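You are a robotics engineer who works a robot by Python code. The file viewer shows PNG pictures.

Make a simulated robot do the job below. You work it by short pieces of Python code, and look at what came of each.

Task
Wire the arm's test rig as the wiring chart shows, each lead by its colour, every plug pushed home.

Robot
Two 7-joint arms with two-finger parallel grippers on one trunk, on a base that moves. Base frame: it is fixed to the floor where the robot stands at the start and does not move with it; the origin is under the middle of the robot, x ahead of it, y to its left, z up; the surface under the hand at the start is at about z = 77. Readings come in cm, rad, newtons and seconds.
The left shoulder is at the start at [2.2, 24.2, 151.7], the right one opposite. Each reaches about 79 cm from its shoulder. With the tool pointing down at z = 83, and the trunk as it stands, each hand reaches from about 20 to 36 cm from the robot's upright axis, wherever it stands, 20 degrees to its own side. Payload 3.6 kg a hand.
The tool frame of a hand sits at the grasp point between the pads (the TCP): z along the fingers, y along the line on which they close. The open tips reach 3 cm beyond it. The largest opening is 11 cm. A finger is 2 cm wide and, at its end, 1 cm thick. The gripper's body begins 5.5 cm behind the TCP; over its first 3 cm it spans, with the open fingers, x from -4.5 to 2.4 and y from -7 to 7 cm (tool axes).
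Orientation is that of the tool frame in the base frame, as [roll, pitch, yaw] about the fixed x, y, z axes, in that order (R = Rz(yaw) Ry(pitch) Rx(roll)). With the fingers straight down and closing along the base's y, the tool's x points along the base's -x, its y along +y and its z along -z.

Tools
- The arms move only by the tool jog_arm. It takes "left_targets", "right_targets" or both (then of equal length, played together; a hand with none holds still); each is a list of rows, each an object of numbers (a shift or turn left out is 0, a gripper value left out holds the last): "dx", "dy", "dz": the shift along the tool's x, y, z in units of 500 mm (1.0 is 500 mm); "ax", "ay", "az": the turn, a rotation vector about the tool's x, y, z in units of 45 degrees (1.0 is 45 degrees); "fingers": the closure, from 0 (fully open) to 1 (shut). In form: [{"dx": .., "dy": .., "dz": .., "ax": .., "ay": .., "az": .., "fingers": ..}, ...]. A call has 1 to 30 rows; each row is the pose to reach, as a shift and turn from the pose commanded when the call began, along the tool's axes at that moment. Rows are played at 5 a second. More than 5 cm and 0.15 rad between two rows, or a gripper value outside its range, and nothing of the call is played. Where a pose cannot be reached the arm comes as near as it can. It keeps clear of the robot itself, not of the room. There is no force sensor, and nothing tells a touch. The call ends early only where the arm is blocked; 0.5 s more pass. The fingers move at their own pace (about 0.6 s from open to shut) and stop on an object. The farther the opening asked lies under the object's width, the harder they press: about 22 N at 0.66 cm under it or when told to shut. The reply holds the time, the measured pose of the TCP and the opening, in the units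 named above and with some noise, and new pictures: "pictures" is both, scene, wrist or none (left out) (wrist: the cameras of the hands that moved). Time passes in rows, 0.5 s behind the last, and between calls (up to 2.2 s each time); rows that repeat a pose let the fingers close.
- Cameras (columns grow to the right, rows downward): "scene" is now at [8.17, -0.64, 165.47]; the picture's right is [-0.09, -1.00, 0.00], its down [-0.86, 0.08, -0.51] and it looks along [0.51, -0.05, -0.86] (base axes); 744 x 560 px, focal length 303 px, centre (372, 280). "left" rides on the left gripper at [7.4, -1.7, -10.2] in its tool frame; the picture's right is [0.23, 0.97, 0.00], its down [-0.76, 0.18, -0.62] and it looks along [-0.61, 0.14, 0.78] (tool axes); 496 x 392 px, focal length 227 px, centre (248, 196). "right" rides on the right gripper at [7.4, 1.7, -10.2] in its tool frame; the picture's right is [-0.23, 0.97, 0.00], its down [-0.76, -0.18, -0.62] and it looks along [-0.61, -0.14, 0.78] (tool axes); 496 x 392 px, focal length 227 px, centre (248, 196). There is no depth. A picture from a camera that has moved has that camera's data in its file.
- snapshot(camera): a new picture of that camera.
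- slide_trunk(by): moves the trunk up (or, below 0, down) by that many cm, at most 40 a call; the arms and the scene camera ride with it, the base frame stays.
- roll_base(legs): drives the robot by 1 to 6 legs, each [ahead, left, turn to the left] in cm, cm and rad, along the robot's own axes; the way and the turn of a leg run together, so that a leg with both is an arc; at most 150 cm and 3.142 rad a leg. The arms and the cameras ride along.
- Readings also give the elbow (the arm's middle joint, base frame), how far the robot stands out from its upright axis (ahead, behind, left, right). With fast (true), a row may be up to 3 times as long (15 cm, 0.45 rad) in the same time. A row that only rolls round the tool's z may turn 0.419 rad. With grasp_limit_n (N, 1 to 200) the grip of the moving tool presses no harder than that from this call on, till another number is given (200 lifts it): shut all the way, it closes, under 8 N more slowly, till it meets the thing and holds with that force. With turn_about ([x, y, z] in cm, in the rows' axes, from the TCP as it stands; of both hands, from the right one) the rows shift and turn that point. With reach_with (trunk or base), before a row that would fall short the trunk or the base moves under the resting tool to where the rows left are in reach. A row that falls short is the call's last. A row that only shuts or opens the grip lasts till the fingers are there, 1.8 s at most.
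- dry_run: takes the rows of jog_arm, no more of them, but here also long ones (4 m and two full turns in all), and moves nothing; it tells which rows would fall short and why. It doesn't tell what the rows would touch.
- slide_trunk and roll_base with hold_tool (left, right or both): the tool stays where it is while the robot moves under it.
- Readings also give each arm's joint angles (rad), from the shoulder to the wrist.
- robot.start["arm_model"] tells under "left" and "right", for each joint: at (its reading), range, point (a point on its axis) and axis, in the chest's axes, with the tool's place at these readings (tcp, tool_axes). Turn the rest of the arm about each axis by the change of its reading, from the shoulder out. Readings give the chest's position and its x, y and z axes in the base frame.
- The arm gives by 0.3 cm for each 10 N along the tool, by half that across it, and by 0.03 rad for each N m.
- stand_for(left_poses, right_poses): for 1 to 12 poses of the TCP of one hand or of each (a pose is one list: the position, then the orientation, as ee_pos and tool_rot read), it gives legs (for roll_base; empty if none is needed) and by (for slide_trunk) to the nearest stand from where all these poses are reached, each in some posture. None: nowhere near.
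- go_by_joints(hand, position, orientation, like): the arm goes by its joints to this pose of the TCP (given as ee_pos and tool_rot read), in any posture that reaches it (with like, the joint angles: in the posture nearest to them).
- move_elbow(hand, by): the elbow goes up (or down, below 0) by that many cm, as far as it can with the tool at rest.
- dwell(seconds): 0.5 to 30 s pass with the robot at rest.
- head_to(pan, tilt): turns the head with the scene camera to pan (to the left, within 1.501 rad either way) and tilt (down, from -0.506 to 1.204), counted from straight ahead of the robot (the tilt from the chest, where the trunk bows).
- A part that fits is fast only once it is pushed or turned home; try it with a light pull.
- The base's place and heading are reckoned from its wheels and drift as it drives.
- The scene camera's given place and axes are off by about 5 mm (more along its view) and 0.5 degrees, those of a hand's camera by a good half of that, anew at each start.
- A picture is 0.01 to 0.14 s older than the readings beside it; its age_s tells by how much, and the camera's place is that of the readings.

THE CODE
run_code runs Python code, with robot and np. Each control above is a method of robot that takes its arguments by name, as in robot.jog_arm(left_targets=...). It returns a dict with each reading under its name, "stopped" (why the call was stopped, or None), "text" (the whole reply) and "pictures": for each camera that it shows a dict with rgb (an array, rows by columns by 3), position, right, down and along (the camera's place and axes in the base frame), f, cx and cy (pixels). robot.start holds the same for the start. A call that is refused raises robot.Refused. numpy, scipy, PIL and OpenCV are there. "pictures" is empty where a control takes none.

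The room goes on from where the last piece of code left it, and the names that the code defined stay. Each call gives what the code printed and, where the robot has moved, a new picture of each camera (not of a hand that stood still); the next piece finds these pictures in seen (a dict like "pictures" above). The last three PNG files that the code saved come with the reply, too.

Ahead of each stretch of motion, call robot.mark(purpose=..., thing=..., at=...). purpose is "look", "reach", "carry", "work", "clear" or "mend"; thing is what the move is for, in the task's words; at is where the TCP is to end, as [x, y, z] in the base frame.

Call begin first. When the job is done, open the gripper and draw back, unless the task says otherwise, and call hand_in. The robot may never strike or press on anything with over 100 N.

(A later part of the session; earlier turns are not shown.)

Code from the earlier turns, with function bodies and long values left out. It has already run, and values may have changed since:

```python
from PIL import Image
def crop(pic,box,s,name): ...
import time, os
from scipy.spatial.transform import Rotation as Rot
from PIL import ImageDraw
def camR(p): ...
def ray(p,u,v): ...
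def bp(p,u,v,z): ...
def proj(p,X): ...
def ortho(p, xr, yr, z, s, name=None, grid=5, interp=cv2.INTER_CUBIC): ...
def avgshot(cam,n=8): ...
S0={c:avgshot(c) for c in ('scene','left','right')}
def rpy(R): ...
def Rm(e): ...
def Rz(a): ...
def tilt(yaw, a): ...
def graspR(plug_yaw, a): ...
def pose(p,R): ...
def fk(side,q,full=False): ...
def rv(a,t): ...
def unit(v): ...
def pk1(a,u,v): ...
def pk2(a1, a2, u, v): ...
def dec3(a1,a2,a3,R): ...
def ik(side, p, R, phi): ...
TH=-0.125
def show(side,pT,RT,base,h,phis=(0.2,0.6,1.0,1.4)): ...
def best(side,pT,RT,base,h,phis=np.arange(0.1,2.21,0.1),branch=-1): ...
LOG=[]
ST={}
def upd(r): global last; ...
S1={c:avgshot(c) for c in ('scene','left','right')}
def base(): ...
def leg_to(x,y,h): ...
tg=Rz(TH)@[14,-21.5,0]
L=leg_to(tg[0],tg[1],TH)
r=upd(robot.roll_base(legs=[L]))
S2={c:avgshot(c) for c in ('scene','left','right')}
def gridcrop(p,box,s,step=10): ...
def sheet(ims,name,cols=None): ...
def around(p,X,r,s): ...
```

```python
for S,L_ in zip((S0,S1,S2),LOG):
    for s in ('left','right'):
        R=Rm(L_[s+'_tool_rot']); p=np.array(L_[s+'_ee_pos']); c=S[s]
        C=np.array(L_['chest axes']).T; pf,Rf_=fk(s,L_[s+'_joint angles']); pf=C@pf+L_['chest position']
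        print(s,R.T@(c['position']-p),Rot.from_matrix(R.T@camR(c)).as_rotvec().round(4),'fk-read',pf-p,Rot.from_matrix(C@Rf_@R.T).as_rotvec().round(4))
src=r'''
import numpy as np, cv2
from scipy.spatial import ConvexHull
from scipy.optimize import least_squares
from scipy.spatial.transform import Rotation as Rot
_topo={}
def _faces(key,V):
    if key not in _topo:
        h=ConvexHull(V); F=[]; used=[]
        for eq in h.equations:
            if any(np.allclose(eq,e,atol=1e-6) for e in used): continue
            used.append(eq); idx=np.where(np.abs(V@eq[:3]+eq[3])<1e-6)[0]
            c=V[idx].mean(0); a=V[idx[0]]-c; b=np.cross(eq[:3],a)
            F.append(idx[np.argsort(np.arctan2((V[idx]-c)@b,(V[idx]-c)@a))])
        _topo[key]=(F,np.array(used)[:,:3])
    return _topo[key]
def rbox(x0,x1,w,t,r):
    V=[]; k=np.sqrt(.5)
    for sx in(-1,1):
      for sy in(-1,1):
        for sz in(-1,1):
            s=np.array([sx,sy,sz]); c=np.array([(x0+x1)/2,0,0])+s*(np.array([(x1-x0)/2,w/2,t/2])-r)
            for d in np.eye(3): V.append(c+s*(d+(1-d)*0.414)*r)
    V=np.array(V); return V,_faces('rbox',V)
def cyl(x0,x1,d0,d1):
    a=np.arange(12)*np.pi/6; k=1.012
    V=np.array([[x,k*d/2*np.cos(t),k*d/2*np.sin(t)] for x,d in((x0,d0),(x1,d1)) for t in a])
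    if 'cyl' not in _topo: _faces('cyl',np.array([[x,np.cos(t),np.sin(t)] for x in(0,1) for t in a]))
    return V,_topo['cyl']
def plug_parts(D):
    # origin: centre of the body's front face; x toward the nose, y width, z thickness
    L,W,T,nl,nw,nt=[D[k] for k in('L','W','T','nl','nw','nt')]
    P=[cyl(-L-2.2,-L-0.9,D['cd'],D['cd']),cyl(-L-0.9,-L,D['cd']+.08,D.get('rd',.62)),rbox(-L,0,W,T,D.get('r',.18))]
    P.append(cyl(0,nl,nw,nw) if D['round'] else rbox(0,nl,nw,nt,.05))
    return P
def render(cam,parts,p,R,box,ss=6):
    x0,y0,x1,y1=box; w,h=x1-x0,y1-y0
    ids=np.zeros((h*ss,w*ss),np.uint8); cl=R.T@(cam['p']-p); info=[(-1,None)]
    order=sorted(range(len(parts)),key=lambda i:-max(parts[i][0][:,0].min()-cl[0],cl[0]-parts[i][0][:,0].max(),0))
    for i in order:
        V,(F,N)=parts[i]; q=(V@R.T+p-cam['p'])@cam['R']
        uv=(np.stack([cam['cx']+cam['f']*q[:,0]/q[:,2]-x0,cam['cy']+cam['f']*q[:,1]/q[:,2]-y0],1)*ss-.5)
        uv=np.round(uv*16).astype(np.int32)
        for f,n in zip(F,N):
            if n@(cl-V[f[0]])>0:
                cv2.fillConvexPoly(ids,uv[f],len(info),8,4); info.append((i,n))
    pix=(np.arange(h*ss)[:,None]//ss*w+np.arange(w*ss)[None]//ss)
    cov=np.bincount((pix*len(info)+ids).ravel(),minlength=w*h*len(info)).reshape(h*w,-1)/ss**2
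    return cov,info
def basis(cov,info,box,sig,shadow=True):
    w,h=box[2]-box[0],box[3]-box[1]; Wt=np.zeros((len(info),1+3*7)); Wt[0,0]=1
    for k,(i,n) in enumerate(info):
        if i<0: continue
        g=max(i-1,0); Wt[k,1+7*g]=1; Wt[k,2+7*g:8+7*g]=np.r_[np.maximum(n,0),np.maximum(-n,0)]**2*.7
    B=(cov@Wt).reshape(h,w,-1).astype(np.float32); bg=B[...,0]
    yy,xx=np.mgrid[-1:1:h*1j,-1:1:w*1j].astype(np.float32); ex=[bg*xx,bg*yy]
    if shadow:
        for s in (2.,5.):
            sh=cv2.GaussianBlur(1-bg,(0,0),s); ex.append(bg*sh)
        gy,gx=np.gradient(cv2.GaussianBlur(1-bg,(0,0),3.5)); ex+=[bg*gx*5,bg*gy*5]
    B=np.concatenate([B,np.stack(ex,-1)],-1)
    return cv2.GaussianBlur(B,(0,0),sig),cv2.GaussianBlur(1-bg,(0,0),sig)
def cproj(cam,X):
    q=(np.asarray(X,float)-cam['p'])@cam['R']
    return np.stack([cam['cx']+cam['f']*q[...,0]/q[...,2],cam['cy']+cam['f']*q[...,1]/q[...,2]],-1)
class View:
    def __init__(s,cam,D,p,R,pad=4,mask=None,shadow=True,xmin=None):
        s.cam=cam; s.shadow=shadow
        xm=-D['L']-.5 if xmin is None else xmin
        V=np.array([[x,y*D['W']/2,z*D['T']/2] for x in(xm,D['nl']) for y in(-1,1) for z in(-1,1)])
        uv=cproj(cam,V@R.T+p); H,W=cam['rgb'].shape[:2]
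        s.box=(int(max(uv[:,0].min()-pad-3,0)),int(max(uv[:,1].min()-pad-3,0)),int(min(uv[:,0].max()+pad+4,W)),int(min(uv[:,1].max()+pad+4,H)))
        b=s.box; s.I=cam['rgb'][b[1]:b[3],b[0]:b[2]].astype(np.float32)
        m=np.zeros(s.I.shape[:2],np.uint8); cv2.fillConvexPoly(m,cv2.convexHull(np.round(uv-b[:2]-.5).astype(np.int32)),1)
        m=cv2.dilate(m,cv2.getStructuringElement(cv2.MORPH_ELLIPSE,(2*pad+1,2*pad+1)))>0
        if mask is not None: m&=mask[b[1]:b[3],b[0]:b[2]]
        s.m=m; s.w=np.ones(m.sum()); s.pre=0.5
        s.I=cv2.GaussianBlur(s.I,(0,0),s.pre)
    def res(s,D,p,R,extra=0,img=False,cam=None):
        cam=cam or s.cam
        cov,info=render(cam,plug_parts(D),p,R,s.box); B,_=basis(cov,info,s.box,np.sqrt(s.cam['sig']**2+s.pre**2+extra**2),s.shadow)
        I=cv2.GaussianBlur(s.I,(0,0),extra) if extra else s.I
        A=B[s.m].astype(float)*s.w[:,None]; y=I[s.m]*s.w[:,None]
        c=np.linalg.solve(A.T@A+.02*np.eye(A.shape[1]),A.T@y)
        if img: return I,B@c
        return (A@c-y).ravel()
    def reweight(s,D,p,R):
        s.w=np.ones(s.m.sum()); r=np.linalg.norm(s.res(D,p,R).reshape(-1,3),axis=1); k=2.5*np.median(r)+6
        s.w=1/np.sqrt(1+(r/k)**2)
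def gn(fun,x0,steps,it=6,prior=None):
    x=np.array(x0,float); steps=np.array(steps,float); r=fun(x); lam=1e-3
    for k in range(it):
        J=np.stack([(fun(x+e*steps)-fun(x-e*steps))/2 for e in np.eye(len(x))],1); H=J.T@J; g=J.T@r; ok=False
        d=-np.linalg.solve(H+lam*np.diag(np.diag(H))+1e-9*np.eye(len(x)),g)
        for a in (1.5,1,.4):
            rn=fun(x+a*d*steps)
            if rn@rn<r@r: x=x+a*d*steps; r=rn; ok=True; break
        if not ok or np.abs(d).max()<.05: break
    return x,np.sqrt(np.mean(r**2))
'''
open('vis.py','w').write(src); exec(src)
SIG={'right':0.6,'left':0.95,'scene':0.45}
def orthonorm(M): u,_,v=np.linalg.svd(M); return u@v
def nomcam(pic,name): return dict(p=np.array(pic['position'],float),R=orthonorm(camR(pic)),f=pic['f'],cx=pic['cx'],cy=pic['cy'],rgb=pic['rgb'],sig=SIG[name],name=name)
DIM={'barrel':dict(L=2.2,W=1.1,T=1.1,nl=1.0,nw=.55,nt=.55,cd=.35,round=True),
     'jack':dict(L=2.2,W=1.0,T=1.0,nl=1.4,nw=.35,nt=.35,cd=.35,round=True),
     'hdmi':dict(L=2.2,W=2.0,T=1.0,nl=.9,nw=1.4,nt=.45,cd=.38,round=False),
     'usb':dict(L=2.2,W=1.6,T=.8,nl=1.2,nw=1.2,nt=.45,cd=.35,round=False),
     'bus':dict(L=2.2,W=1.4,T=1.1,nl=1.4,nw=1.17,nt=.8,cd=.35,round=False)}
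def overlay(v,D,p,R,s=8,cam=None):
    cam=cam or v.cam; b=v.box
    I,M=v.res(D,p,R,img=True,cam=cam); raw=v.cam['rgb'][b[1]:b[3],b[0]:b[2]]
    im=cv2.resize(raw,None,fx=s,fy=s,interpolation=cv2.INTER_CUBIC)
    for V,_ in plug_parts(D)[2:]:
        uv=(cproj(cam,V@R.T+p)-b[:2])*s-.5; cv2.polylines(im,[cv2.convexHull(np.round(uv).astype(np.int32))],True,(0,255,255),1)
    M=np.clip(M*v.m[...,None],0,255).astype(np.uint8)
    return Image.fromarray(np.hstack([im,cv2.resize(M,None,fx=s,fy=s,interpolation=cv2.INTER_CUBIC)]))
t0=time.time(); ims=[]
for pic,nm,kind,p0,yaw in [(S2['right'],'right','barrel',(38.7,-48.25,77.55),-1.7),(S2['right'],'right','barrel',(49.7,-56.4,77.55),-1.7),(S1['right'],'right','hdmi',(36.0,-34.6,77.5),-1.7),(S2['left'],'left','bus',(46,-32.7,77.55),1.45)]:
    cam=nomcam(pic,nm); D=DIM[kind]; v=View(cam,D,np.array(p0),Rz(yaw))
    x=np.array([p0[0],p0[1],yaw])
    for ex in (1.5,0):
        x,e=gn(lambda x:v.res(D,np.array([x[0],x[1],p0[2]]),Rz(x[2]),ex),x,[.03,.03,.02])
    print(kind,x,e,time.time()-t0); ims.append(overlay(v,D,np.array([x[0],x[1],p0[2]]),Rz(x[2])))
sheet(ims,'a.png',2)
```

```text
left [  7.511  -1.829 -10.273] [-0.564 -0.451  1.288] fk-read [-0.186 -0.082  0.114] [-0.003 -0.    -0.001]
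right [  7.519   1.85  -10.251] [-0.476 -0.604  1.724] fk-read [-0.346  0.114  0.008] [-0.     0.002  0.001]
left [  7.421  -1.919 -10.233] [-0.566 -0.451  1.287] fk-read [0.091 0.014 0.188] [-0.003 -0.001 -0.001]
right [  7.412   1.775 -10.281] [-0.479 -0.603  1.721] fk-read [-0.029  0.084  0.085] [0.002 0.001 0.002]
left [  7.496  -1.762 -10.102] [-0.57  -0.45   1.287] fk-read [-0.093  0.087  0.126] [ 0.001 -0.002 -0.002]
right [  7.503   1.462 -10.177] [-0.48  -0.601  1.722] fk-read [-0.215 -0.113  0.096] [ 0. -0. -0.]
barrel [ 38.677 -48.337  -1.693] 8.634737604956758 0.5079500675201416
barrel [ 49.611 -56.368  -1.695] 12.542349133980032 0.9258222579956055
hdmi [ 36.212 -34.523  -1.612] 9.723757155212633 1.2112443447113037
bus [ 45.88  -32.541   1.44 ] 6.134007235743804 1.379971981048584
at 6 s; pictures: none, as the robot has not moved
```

View /workdir/runs/start0/a.png

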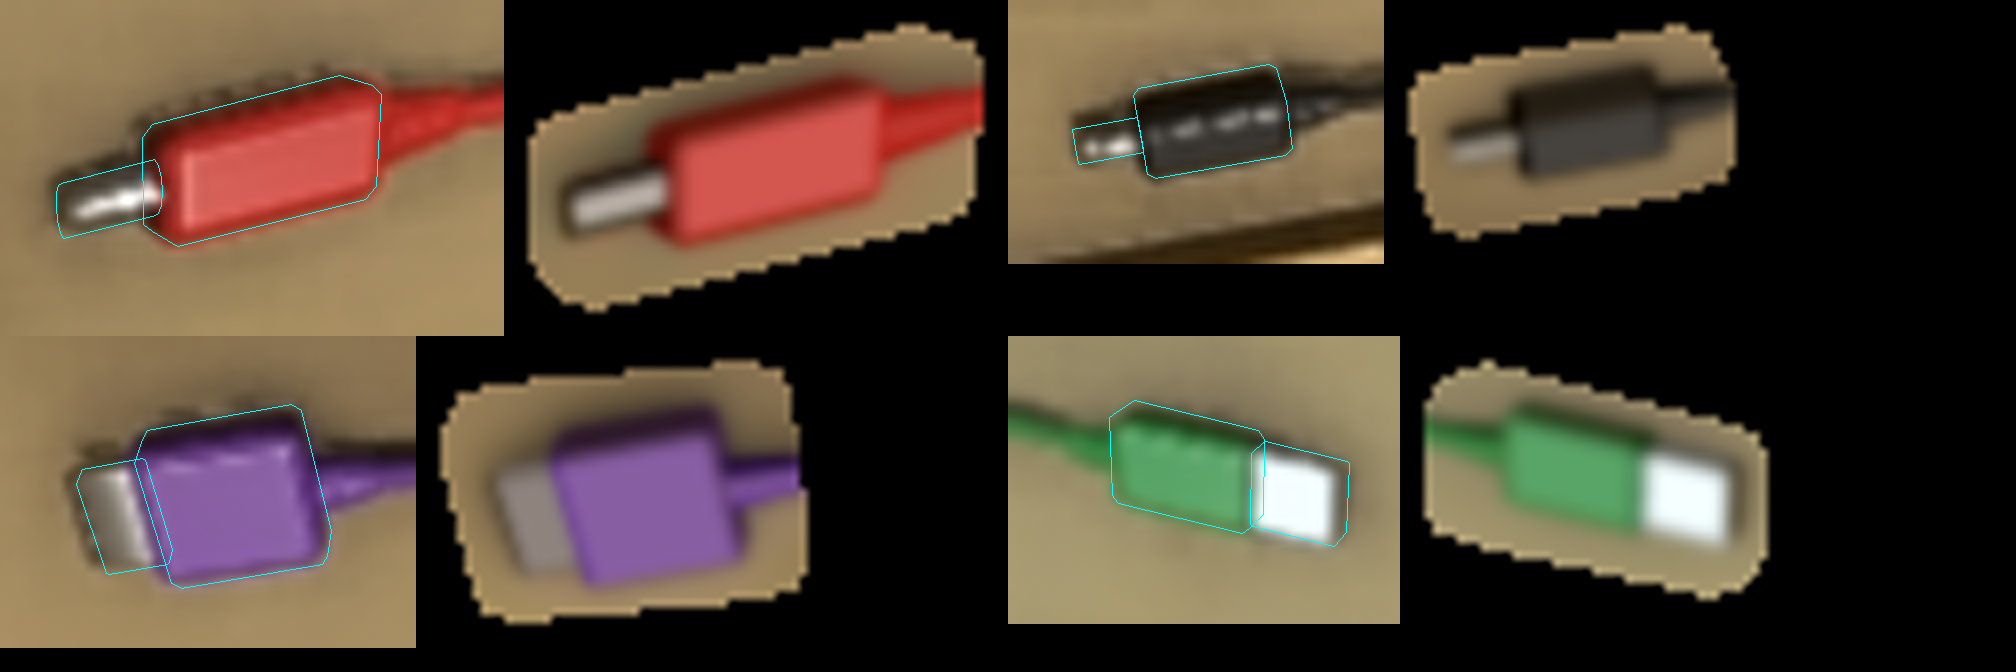

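```python
src2=r'''
import scipy.sparse as sp
class BA:
    def __init__(s):
        s.x=np.zeros(0); s.idx={}; s.pri={}; s.im=[]; s.obs={}
    def add(s,key,val,sig=None,mean=None):
        val=np.atleast_1d(np.array(val,float)); n=len(s.x); s.idx[key]=np.arange(n,n+len(val)); s.x=np.r_[s.x,val]
        if sig is not None: s.prior(key,val if mean is None else mean,sig)
    def prior(s,key,mean,sig):
        I=s.idx[key]; mean=np.broadcast_to(mean,len(I)); sig=np.broadcast_to(sig,len(I))
        for k,i in enumerate(I): s.pri[(key,k)]=([i],[1.],mean[k],sig[k])
    def tie(s,name,terms,mean,sig): s.pri[name]=([s.idx[k][j] for k,j,c in terms],[c for k,j,c in terms],mean,sig)
    def __getitem__(s,k): return s.x[s.idx[k]]
    def __setitem__(s,k,v): s.x[s.idx[k]]=v
    def addim(s,pic,name,st,tag=''):
        c=nomcam(pic,name); c['st']=st; c['tag']=tag; c['rd']={k:v for k,v in ST.items()}; c['i']=len(s.im); s.im.append(c)
        s.add(('im',c['i']),np.zeros(6),[SP]*3+[SR]*3); return c['i']
    def cam(s,i):
        c=dict(s.im[i]); k=s[('cam',c['name'])]; st=s[('st',c['st'])]; d=s[('im',i)]; Q=Rz(st[2])
        c['p']=Q@(s.im[i]['p']+s.im[i]['R']@(k[:3]+d[:3]))+[st[0],st[1],0]
        c['R']=Q@s.im[i]['R']@Rot.from_rotvec(k[3:6]+d[3:]).as_matrix(); c['f']=c['f']*(1+k[6]); return c
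    def _f(s,V,p,R,f):
        k,st,d,X=V[:,:7],V[:,7:10],V[:,10:16],V[:,16:19]
        c,sn=np.cos(st[:,2]),np.sin(st[:,2]); a=X[:,0]-st[:,0]; b=X[:,1]-st[:,1]
        Y=np.stack([c*a+sn*b,-sn*a+c*b,X[:,2]],1)-p
        q=np.einsum('nij,ni->nj',R,Y)-k[:,:3]-d[:,:3]; q=Rot.from_rotvec(k[:,3:6]+d[:,3:]).apply(q,inverse=True)
        return q[:,:2]/q[:,2:]*(f*(1+k[:,6]))[:,None]
    def solve(s,it=5,cov=True,verbose=True):
        keys=list(s.obs); O=np.array([s.obs[k] for k in keys]); ims=[s.im[k[0]] for k in keys]
        IX=np.array([np.r_[s.idx[('cam',c['name'])],s.idx[('st',c['st'])],s.idx[('im',c['i'])],s.idx[k[1]]] for k,c in zip(keys,ims)])
        p=np.array([c['p'] for c in ims]); R=np.array([c['R'] for c in ims]); f=np.array([c['f'] for c in ims]); uv=O[:,:2]-np.array([[c['cx'],c['cy']] for c in ims])
        n=len(s.x); P=list(s.pri.values())
        A=sp.csr_matrix((np.concatenate([np.array(q[1])/q[3] for q in P]),(np.concatenate([[j]*len(q[0]) for j,q in enumerate(P)]),np.concatenate([q[0] for q in P]))),shape=(len(P),n)); b=np.array([q[2]/q[3] for q in P])
        for t in range(it):
            V=s.x[IX]; f0=s._f(V,p,R,f); e=f0-uv; z=np.linalg.norm(e,axis=1)/O[:,2]
            w=1/O[:,2]/(np.sqrt(1+(z/2.5)**2) if t>0 else np.sqrt(np.maximum(z/5,1)))
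            J=np.stack([(s._f(V+1e-6*np.eye(19)[j],p,R,f)-f0)/1e-6 for j in range(19)],2)*w[:,None,None]
            rows=np.repeat(np.arange(2*len(O)),19); cols=np.repeat(IX,2,0).ravel()
            Js=sp.csr_matrix((J.ravel(),(rows,cols)),shape=(2*len(O),n))
            H=(Js.T@Js+A.T@A).toarray()+1e-6*np.eye(n); g=Js.T@(e*w[:,None]).ravel()+A.T@(A@s.x-b)
            s.x-=np.linalg.solve(H,g)
        s.e=dict(zip(keys,s._f(s.x[IX],p,R,f)-uv))
        if cov: s.C=np.linalg.inv(H)
        if verbose:
            E=np.array(list(s.e.values())); print('BA obs',len(E),'median px',np.median(np.linalg.norm(E,axis=1)).round(3),'bad',[(k,np.round(v,1).tolist()) for k,v in s.e.items() if np.linalg.norm(v)>max(4*s.obs[k][2],.8)][-8:])
    def sd(s,k): return np.sqrt(np.diag(s.C)[s.idx[k]])
'''
open('ba.py','w').write(src2); exec(src2)
SP,SR=0.03,0.0008
B=BA()
for c in ('left','right'): B.add(('cam',c),np.zeros(7),[.3,.3,.3,.005,.005,.005,.002])
B.add(('cam','scene'),np.zeros(7),[.5,.5,.9,.009,.009,.009,.002])
B.add(('st',0),[0,0,-TH],[1,1,.02]); B.add(('st',1),[0,0,-TH],[1e-3,1e-3,1e-5]); STN=1
B.add('zt',77.0,1.0)
for S_,st in ((S0,0),(S1,0),(S2,1)):
    for c in ('scene','left','right'): B.addim(S_[c],c,st)
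KIND=dict(red='barrel',black='barrel',yellow='jack',green='bus',white='usb',purple='hdmi',teal='usb',orange='bus',blue='bus',pink='bus')
init={'redL':(44.65,-4.45,1.45),'redR':(38.9,-48.6,-1.69),'blackL':(55.25,-12.5,1.45),'blackR':(49.8,-56.7,-1.69),'yellowL':(50.7,-23.3,1.45),'yellowR':(44.4,-68,-1.69),
'greenL':(46,-32.7,1.45),'greenR':(40,-77.6,-1.69),'whiteL':(45.6,30.8,1.45),'whiteR':(39.7,-13.6,-1.69),'purpleL':(39.8,9.5,1.48),'purpleR':(36.1,-34.8,-1.62),'tealR':(43.1,37.8,-1.69)}
YAW={}
def Dof(k): return DIM[KIND[k.rstrip('LR2')]]
def addplug(k,x,y,yaw):  # world, front face -> point is body centre
    D=Dof(k); c=np.array([x,y,B['zt'][0]+D['T']/2])-Rz(yaw)@[D['L']/2,0,0]; B.add(k,c,[3,3,3]); YAW[k]=yaw
    B.tie(('z',k),[(k,2,1),('zt',0,-1)],D['T']/2,.03)
for k,(x,y,a) in init.items():
    w=Rz(-TH)@[x,y,0]; addplug(k,w[0],w[1],a-TH)
def front(k): return B[k]+Rz(YAW[k])@[Dof(k)['L']/2,0,0]
def fitplug(i,k,search=0.0,pad=4):
    cam=B.cam(i); D=Dof(k); c=B[k].copy(); yaw=YAW[k]; off=np.array([D['L']/2,0,0])
    P_=lambda x:(np.array([x[0],x[1],c[2]])+Rz(x[2])@off,Rz(x[2]))
    x=np.array([c[0],c[1],yaw]); pxcm=cam['f']/((c-cam['p'])@cam['R'][:,2])
    if search:
        v=View(cam,D,*P_(x),pad=int(search*pxcm)+3,shadow=False); g=np.arange(-search,search+.01,max(.25,1.2/pxcm))
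        sc=[((v.res(D,*P_(x+[a,b,0]),1.0)**2).sum(),a,b) for a in g for b in g]; _,a,b=min(sc); x=x+[a,b,0]
    v=View(cam,D,*P_(x),pad=pad); st=[.25/pxcm,.25/pxcm,.25/pxcm]
    x,e=gn(lambda x:v.res(D,*P_(x),1.0),x,st,4)
    v=View(cam,D,*P_(x),pad=pad); v.reweight(D,*P_(x))
    x,e=gn(lambda x:v.res(D,*P_(x)),x,st,5)
    return dict(i=i,k=k,x=x,e=e,uv=cproj(cam,[x[0],x[1],c[2]]),v=v,pose=P_(x),pxcm=pxcm,D=D)
def thumb(f,size=150):
    v=f['v']; cam=v.cam; u0,v0=f['uv']; r=max(2.6*f['pxcm'],8); s=size/(2*r)
    M=np.array([[s,0,-(u0-r-.5)*s-.5],[0,s,-(v0-r*.66-.5)*s-.5]]); im=cv2.warpAffine(cam['rgb'],M,(size,int(size*.66)),flags=cv2.INTER_CUBIC)
    p,R=f['pose']
    for V,_ in plug_parts(f['D'])[2:]:
        uv=(cproj(cam,V@R.T+p)-[u0-r,v0-r*.66])*s-.5; cv2.polylines(im,[cv2.convexHull(np.round(uv).astype(np.int32))],True,(0,255,255),1)
    I=Image.fromarray(im); ImageDraw.Draw(I).text((1,0),f"{f['i']} {f['k']} {f['e']:.0f}",fill=(255,255,255)); return I
def inview(i,X,m=10):
    c=B.cam(i); u,v=cproj(c,X); H,W=c['rgb'].shape[:2]; return (X-c['p'])@c['R'][:,2]>3 and m<u<W-m and m<v<H-m
t0=time.time(); FT=[]
for i in range(9):
    for k in init:
        if not inview(i,B[k]): continue
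        c=B.cam(i); u,v=cproj(c,B[k]).astype(int); pa=c['rgb'][max(v-8,0):v+9,max(u-10,0):u+11].astype(float)
        if np.mean(pa[...,0]>pa[...,1]+3)<.4: continue
        FT.append(fitplug(i,k,search=1.0))
print(len(FT),time.time()-t0)
sheet([thumb(f) for f in FT],'a.png',10)
```

```text
69 31.50985884666443
at 6 s; pictures: a.png
```

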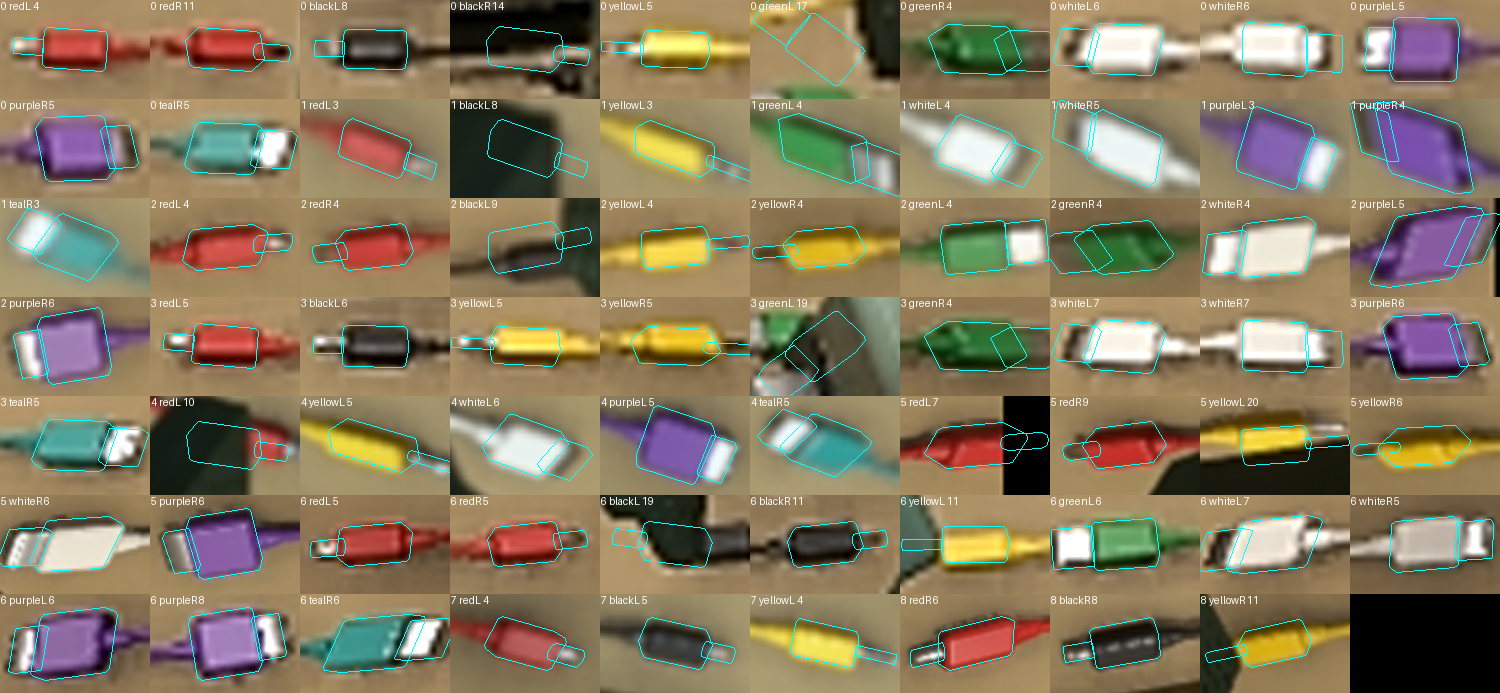

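```python
bad={(0,'blackR'),(0,'greenL'),(1,'blackL'),(2,'blackL'),(3,'greenL'),(4,'redL'),(5,'yellowL'),(6,'blackL'),(5,'redL')}
FT=[f for f in FT if (f['i'],f['k']) not in bad]
for i,k in [(7,'greenL'),(7,'whiteR'),(7,'redR'),(4,'whiteR'),(5,'greenL'),(8,'greenR')]: FT.append(fitplug(i,k,search=1.0))
for f in FT: B.obs[(f['i'],f['k'])]=(*f['uv'],.3)
B.solve(); print(B['zt'],B.sd('zt'),B[('st',0)]); 
for c in SIG: print(c,B[('cam',c)],B.sd(('cam',c)))
SK=dict(D_POW=(141,95,'barrel'),D_VID=(218,96,'hdmi'),S_5=(342,99,'barrel'),S_12=(428,101,'barrel'),C_VID=(551,104,'hdmi'),C_POW=(627,106,'barrel'),C_BUS=(702,108,'bus'),C_STOP=(778,110,'jack'),C_UA=(852,111,'usb'),C_UB=(928,113,'usb'),STOP=(1088,117,'jack'),CAM=(1277,120,'usb'),E_IN=(187,252,'bus'),E_OUT=(281,254,'bus'),B_IN=(428,258,'bus'),B_OUT=(522,260,'bus'),H_IN=(670,263,'bus'),H_OUT=(764,266,'bus'),G_IN=(912,269,'bus'),G_OUT=(1006,272,'bus'),JOG=(1226,278,'usb'))
def cray(c,u,v):
    d=np.stack([(np.asarray(u)-c['cx'])/c['f'],(np.asarray(v)-c['cy'])/c['f'],np.ones(np.shape(u))],-1)@c['R'].T; return d
def cbp(c,u,v,z):
    d=cray(c,u,v); return c['p']+d*((z-c['p'][2])/d[...,2])[...,None]
def cpic(c): return dict(position=c['p'],right=c['R'][:,0],down=c['R'][:,1],along=c['R'][:,2],f=c['f'],cx=c['cx'],cy=c['cy'],rgb=c['rgb'])
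ims=[ortho(cpic(B.cam(i)),(57,80),(-70,0),81.5,20,grid=2) for i in (2,7,3,6)]
sheet(ims,'a.png',1)
```

```text
BA obs 66 median px 0.195 bad [((1, 'whiteR'), [1.4, 0.4])]
[76.928] [0.207] [-0.266  0.169  0.126]
right [-0.344 -0.025  0.479 -0.001  0.002  0.001  0.001] [0.203 0.202 0.206 0.002 0.002 0.003 0.002]
left [ 0.451 -0.024 -0.389 -0.001 -0.001  0.002 -0.   ] [0.2   0.204 0.204 0.002 0.002 0.003 0.002]
scene [ 0.023 -0.708  0.038 -0.004 -0.004  0.002 -0.   ] [0.217 0.271 0.254 0.003 0.002 0.003 0.002]
at 6 s; pictures: a.png
```

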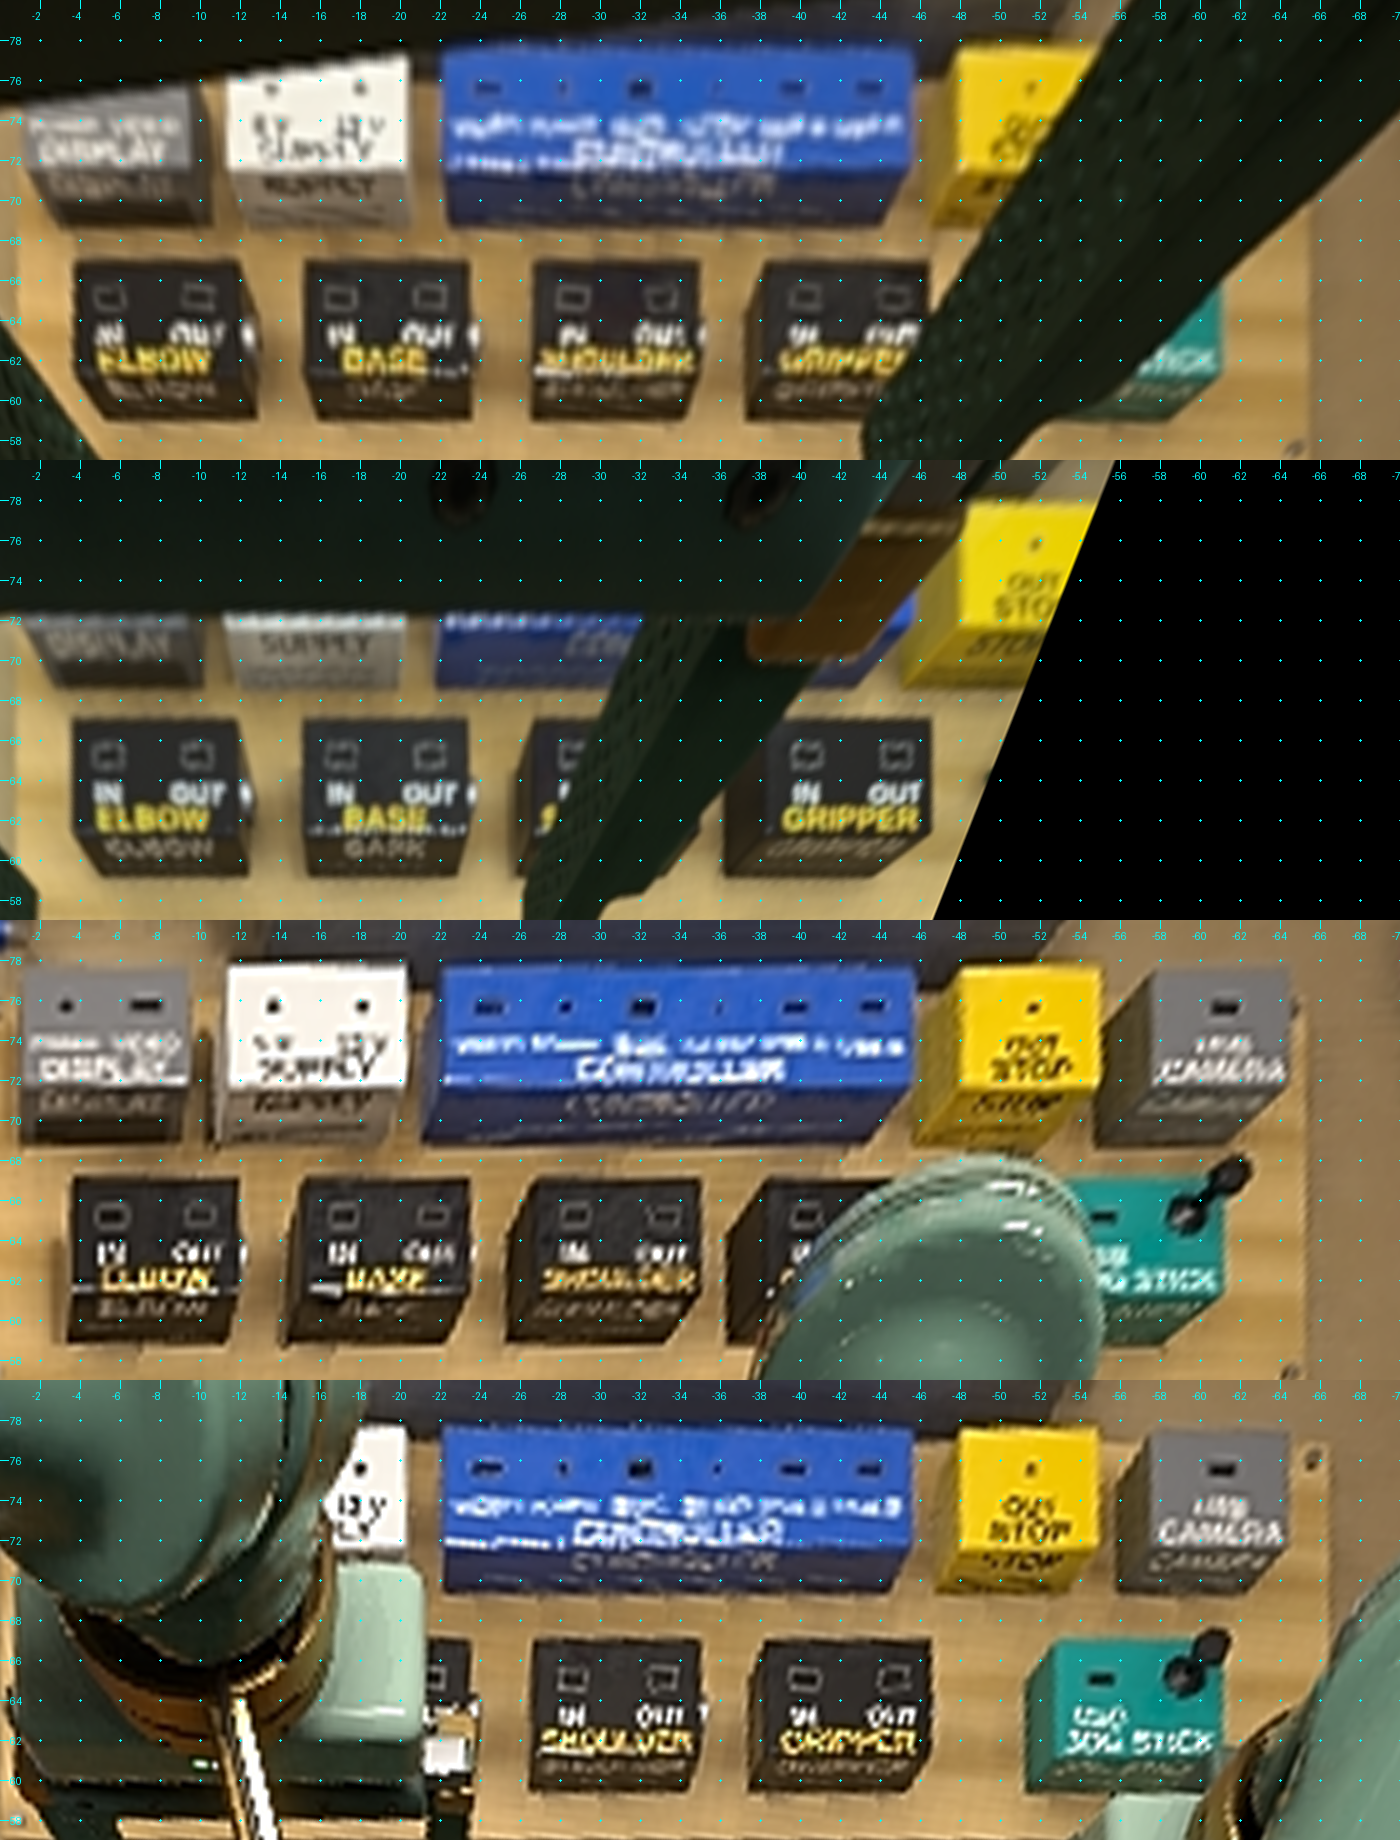

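```python
SY=dict(D_POW=-3.3,D_VID=-7.3,S_5=-13.6,S_12=-18.05,C_VID=-24.35,C_POW=-28.2,C_BUS=-32.05,C_STOP=-35.85,C_UA=-39.7,C_UB=-43.5,STOP=-51.55,CAM=-61.2,E_IN=-5.45,E_OUT=-9.9,B_IN=-17.05,B_OUT=-21.5,H_IN=-28.7,H_OUT=-33.1,G_IN=-40.3,G_OUT=-44.75,JOG=-55.1)
BACK=list(SY)[:12]
B.add('zb',81.4,1.); B.add('rows',[75.65,65.15,0.],[1,1,.02])
for k,y in SY.items():
    B.add(k,[75.65 if k in BACK else 65.15,y,81.4],[2,2,2]); B.tie(('z',k),[(k,2,1),('zb',0,-1)],0,.05)
    B.tie(('x',k),[(k,0,1),('rows',0 if k in BACK else 1,-1),('rows',2,y+30)],0,.03)
HOLE=dict(barrel=(.66,.66),jack=(.45,.45),hdmi=(.56,1.5),usb=(.56,1.3),bus=(.92,1.3))  # X, Y size
def sockbasis(cam,box,c,kind,size=None,rim=.14,sig=None,ss=3,yaw=0.):
    x0,y0,x1,y1=box; u=x0+(np.arange((x1-x0)*ss)+.5)/ss; v=y0+(np.arange((y1-y0)*ss)+.5)/ss
    X=(cbp(cam,*np.meshgrid(u,v),c[2])-c)@Rz(yaw); a,b=size or HOLE[kind]
    d=np.hypot(X[...,0],X[...,1])-a/2 if kind in('barrel','jack') else np.maximum(np.abs(X[...,0])-a/2,np.abs(X[...,1])-b/2)
    g=np.hypot(*np.gradient(d))+1e-6
    ms=[np.clip(.5-d/g,0,1),np.clip(.5-(d-rim)/g,0,1),np.ones_like(d),X[...,0],X[...,1],d]
    M=np.stack(ms,-1).astype(np.float32); M=M.reshape(y1-y0,ss,x1-x0,ss,-1).mean((1,3))
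    return cv2.GaussianBlur(M[...,:5],(0,0),sig),M[...,5]
def fitsock(i,k,search=0.,mask=None,margin=.45,size=None):
    cam=B.cam(i); c=B[k].copy(); kind=SK[k][2]; pxcm=cam['f']/((c-cam['p'])@cam['R'][:,2]); H,W=cam['rgb'].shape[:2]
    x=c[:2].copy(); sig=np.hypot(cam['sig'],.5); a,b=size or HOLE[kind]
    def setup(x,mg):
        cc=np.r_[x,c[2]]; uv=cproj(cam,cc+np.array([[s*(a/2+mg),t*(b/2+mg),0] for s in(-1,1) for t in(-1,1)]))
        box=(int(max(uv[:,0].min()-4,0)),int(max(uv[:,1].min()-4,0)),int(min(uv[:,0].max()+5,W)),int(min(uv[:,1].max()+5,H)))
        _,d=sockbasis(cam,box,cc,kind,size,sig=sig); m=d<mg
        m|=cv2.dilate((d<.14).astype(np.uint8),np.ones((5,5),np.uint8))>0
        if mask is not None: m&=mask[box[1]:box[3],box[0]:box[2]]
        I=cv2.GaussianBlur(cam['rgb'][box[1]:box[3],box[0]:box[2]].astype(np.float32),(0,0),.5)[m]
        def res(x,co=False):
            A=sockbasis(cam,box,np.r_[x,c[2]],kind,size,sig=sig)[0][m].astype(float)
            if k[0] not in 'EBHG': A=np.c_[A[:,0]*.7+A[:,1]*.3,A[:,2:]]
            q=np.linalg.lstsq(A,I,rcond=None)[0]
            return q if co else (A@q-I).ravel()
        return res
    if search:
        res=setup(x,margin+search*.7); g=np.arange(-search,search+.01,max(.1,.8/pxcm))
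        _,p,q=min(((res(x+[p,q])**2).sum(),p,q) for p in g for q in g); x=x+[p,q]
    for t in range(2):
        res=setup(x,margin); x,e=gn(res,x,[.15/pxcm]*2,5)
    return dict(i=i,k=k,x=x,e=e,uv=cproj(cam,np.r_[x,c[2]]),cam=cam,pxcm=pxcm,z=c[2],co=res(x,True)[0].mean(),size=(a,b))
def sthumb(f,size=120,r=1.3):
    cam=f['cam']; u0,v0=f['uv']; r=max(r*f['pxcm'],6); s=size/(2*r)
    M=np.array([[s,0,-(u0-r-.5)*s-.5],[0,s,-(v0-r*.75-.5)*s-.5]]); im=cv2.warpAffine(cam['rgb'],M,(size,int(size*.75)),flags=cv2.INTER_CUBIC)
    kind=SK[f['k']][2]; a,b=f['size']; t=np.linspace(0,2*np.pi,25)
    Q=np.c_[np.cos(t)*a/2,np.sin(t)*a/2,0*t] if kind in('barrel','jack') else np.array([[a,b,0],[a,-b,0],[-a,-b,0],[-a,b,0]])/2
    uv=(cproj(cam,Q+np.r_[f['x'],f['z']])-[u0-r,v0-r*.75])*s-.5; cv2.polylines(im,[np.round(uv).astype(np.int32)],True,(0,255,255),1)
    I=Image.fromarray(im); ImageDraw.Draw(I).text((1,0),f"{f['i']} {f['k']} {f['e']:.0f} {f['co']:.0f}",fill=(255,80,255)); return I
vis_={0:list(SY)[:10]+list(SY)[12:18],2:list(SY)[2:11]+list(SY)[12:20],3:list(SY)[:19]+['JOG'],6:list(SY)[3:12]+list(SY)[16:],7:['E_IN','E_OUT','B_IN','B_OUT','G_IN','G_OUT','STOP'],1:['D_POW','C_VID','C_POW','C_BUS','B_IN','B_OUT','H_IN','H_OUT']}
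t0=time.time(); FS=[fitsock(i,k,.3) for i in vis_ for k in vis_[i]]; print(time.time()-t0)
sheet([sthumb(f) for f in FS],'a.png',14)
g=lambda p:np.clip(255*(p['rgb']/255.)**.55,0,255).astype(np.uint8)
sheet([gridcrop(g(S0['right']),(135,155,195,215),10),gridcrop(g(S0['right']),(330,112,390,172),10),gridcrop(g(S0['left']),(120,122,180,182),10),gridcrop(g(S2['left']),(305,158,365,218),10)],'b.png',2)
```

```text
5.647361993789673
at 6 s; pictures: a.png, b.png
```

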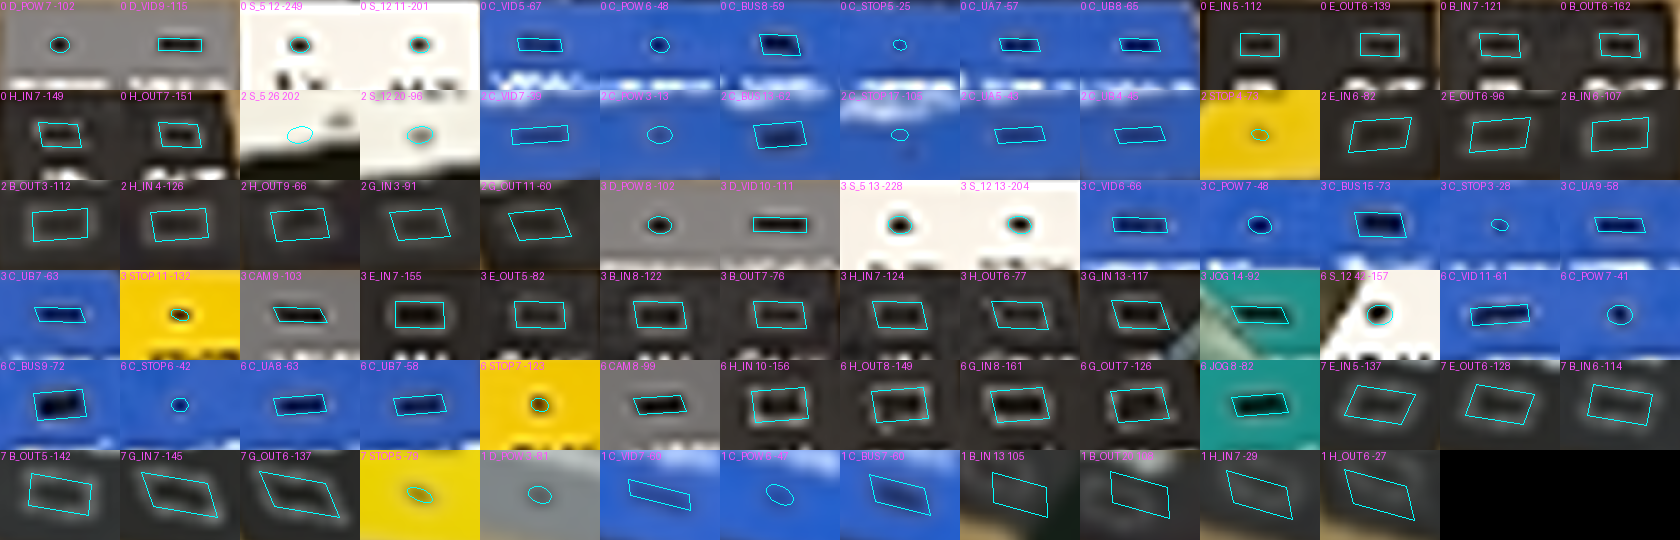

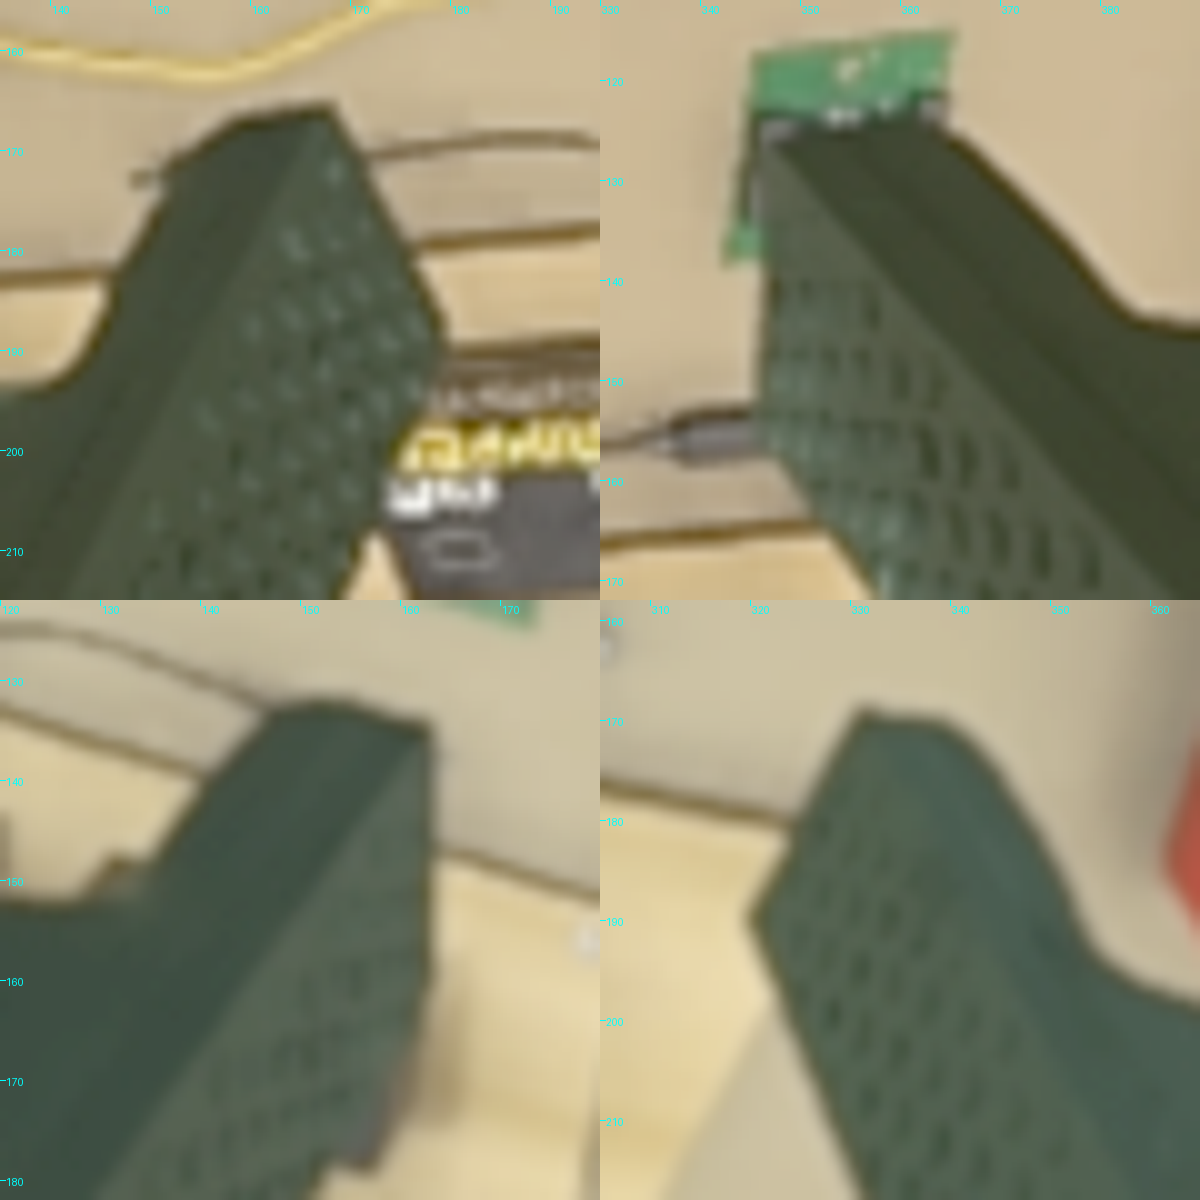

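```python
bad={(2,'S_5'),(2,'C_STOP'),(6,'S_12'),(1,'B_IN'),(1,'B_OUT'),(1,'H_IN'),(1,'H_OUT')}
for f in FS:
    if (f['i'],f['k']) not in bad: B.obs[(f['i'],f['k'])]=(*f['uv'],.3)
MNT={}
for s,sg in(('left',-1),('right',1)):
    al=unit([-.6061,-.1421*sg,.7826]); rt=unit([-.1421*sg,.6061,0]); MNT[s]=(np.array([7.42,1.735*sg,-10.21]),np.array([rt,np.cross(al,rt),al]).T)
B.add(('st','tool'),[0,0,0],[1e-5]*3); TOOLIM={}
for s in('left','right'):
    p,R=MNT[s]; i=B.addim(dict(position=p,right=R[:,0],down=R[:,1],along=R[:,2],f=226.8,cx=248.,cy=196.,rgb=S0[s]['rgb']),s,'tool'); B.prior(('im',i),0,[1e-4]*3+[1e-6]*3); TOOLIM[s]=i
B.add('fing',[1.,5.5,3.],[.08,.05,.1])
FC={('right',1,-1):(168.1,165.0),('right',-1,-1):(179.8,188.3),('right',1,1):(346.7,124.7),('right',-1,1):(345.6,155.0),('left',1,-1):(163.3,134.0),('left',-1,-1):(163.0,159.5),('left',1,1):(331.0,168.4),('left',-1,1):(319.8,189.5)}
for a in(1,-1):
    for b in(1,-1):
        k=('F',a,b); B.add(k,[a,5.5*b,3.])
        for j,c in enumerate((a,b,1)): B.tie((k,j),[(k,j,1),('fing',j,-c)],0,.005)
for (s,a,b),uv in FC.items(): B.obs[(TOOLIM[s],('F',a,b))]=(*uv,.5)
B.solve()
def report():
    for k in ['zt','zb','rows','fing']+[('cam',c) for c in SIG]: print(k,B[k],B.sd(k))
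report()
print([np.round(B.e[(TOOLIM[s],('F',a,b))],1) for s,a,b in FC])
for i in range(9): print(i,B.im[i]['name'],B[('im',i)].round(4))
for k in init: print(k,B[k],np.round(np.median([f['x'][2] for f in FT if f['k']==k]),3))
```

```text
BA obs 149 median px 0.156 bad [((1, 'whiteR'), [1.5, 0.4])]
zt [76.776] [0.128]
zb [81.566] [0.144]
rows [75.435 65.072 -0.002] [0.106 0.092 0.002]
fing [0.936 5.521 2.953] [0.015 0.04  0.09 ]
('cam', 'right') [-0.482  0.029  0.763 -0.     0.001  0.002  0.002] [0.031 0.062 0.118 0.002 0.002 0.001 0.002]
('cam', 'left') [-0.012 -0.13  -0.103 -0.002 -0.001  0.004  0.   ] [0.031 0.063 0.121 0.002 0.001 0.001 0.002]
('cam', 'scene') [ 0.255 -0.883  0.476 -0.006 -0.002  0.003  0.001] [0.104 0.156 0.18  0.002 0.001 0.001 0.002]
[array([-0.3, -0. ]), array([ 0.1, -0.3]), array([0.3, 1.5]), array([ 0.3, -0.2]), array([-0.1, -0.7]), array([0.3, 0.3]), array([-0.2, -0.2]), array([-0.5,  0.2])]
0 scene [-0.007 -0.002  0.     0.     0.     0.   ]
1 left [-0.001 -0.017  0.013  0.001  0.    -0.   ]
2 right [-0.013 -0.011  0.009  0.     0.    -0.   ]
3 scene [ 0.003 -0.001  0.004 -0.     0.     0.   ]
4 left [ 0.03   0.026 -0.005 -0.001  0.001  0.001]
5 right [-0.024 -0.01   0.013  0.    -0.001 -0.   ]
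6 scene [ 0.005  0.    -0.004 -0.    -0.    -0.   ]
7 left [-0.009  0.007 -0.016  0.    -0.001 -0.   ]
8 right [ 0.017  0.009 -0.009 -0.     0.     0.   ]
redL [44.788 -0.029 77.322] 1.55
redR [ 44.761 -42.644  77.292] -1.567
blackL [56.457 -6.619 77.323] 1.576
blackR [ 56.364 -49.204  77.328] -1.564
yellowL [ 53.136 -18.008  77.257] 1.559
yellowR [ 52.528 -60.672  77.281] -1.581
greenL [ 49.524 -27.735  77.318] 1.571
greenR [ 49.338 -70.304  77.328] -1.568
whiteL [41.153 35.207 77.173] 1.564
whiteR [40.931 -7.419 77.227] -1.586
purpleL [38.202 13.348 77.279] 1.595
purpleR [ 40.198 -29.002  77.293] -1.503
tealR [37.931 43.92  77.167] -1.574
at 6 s; pictures: none, as the robot has not moved
```

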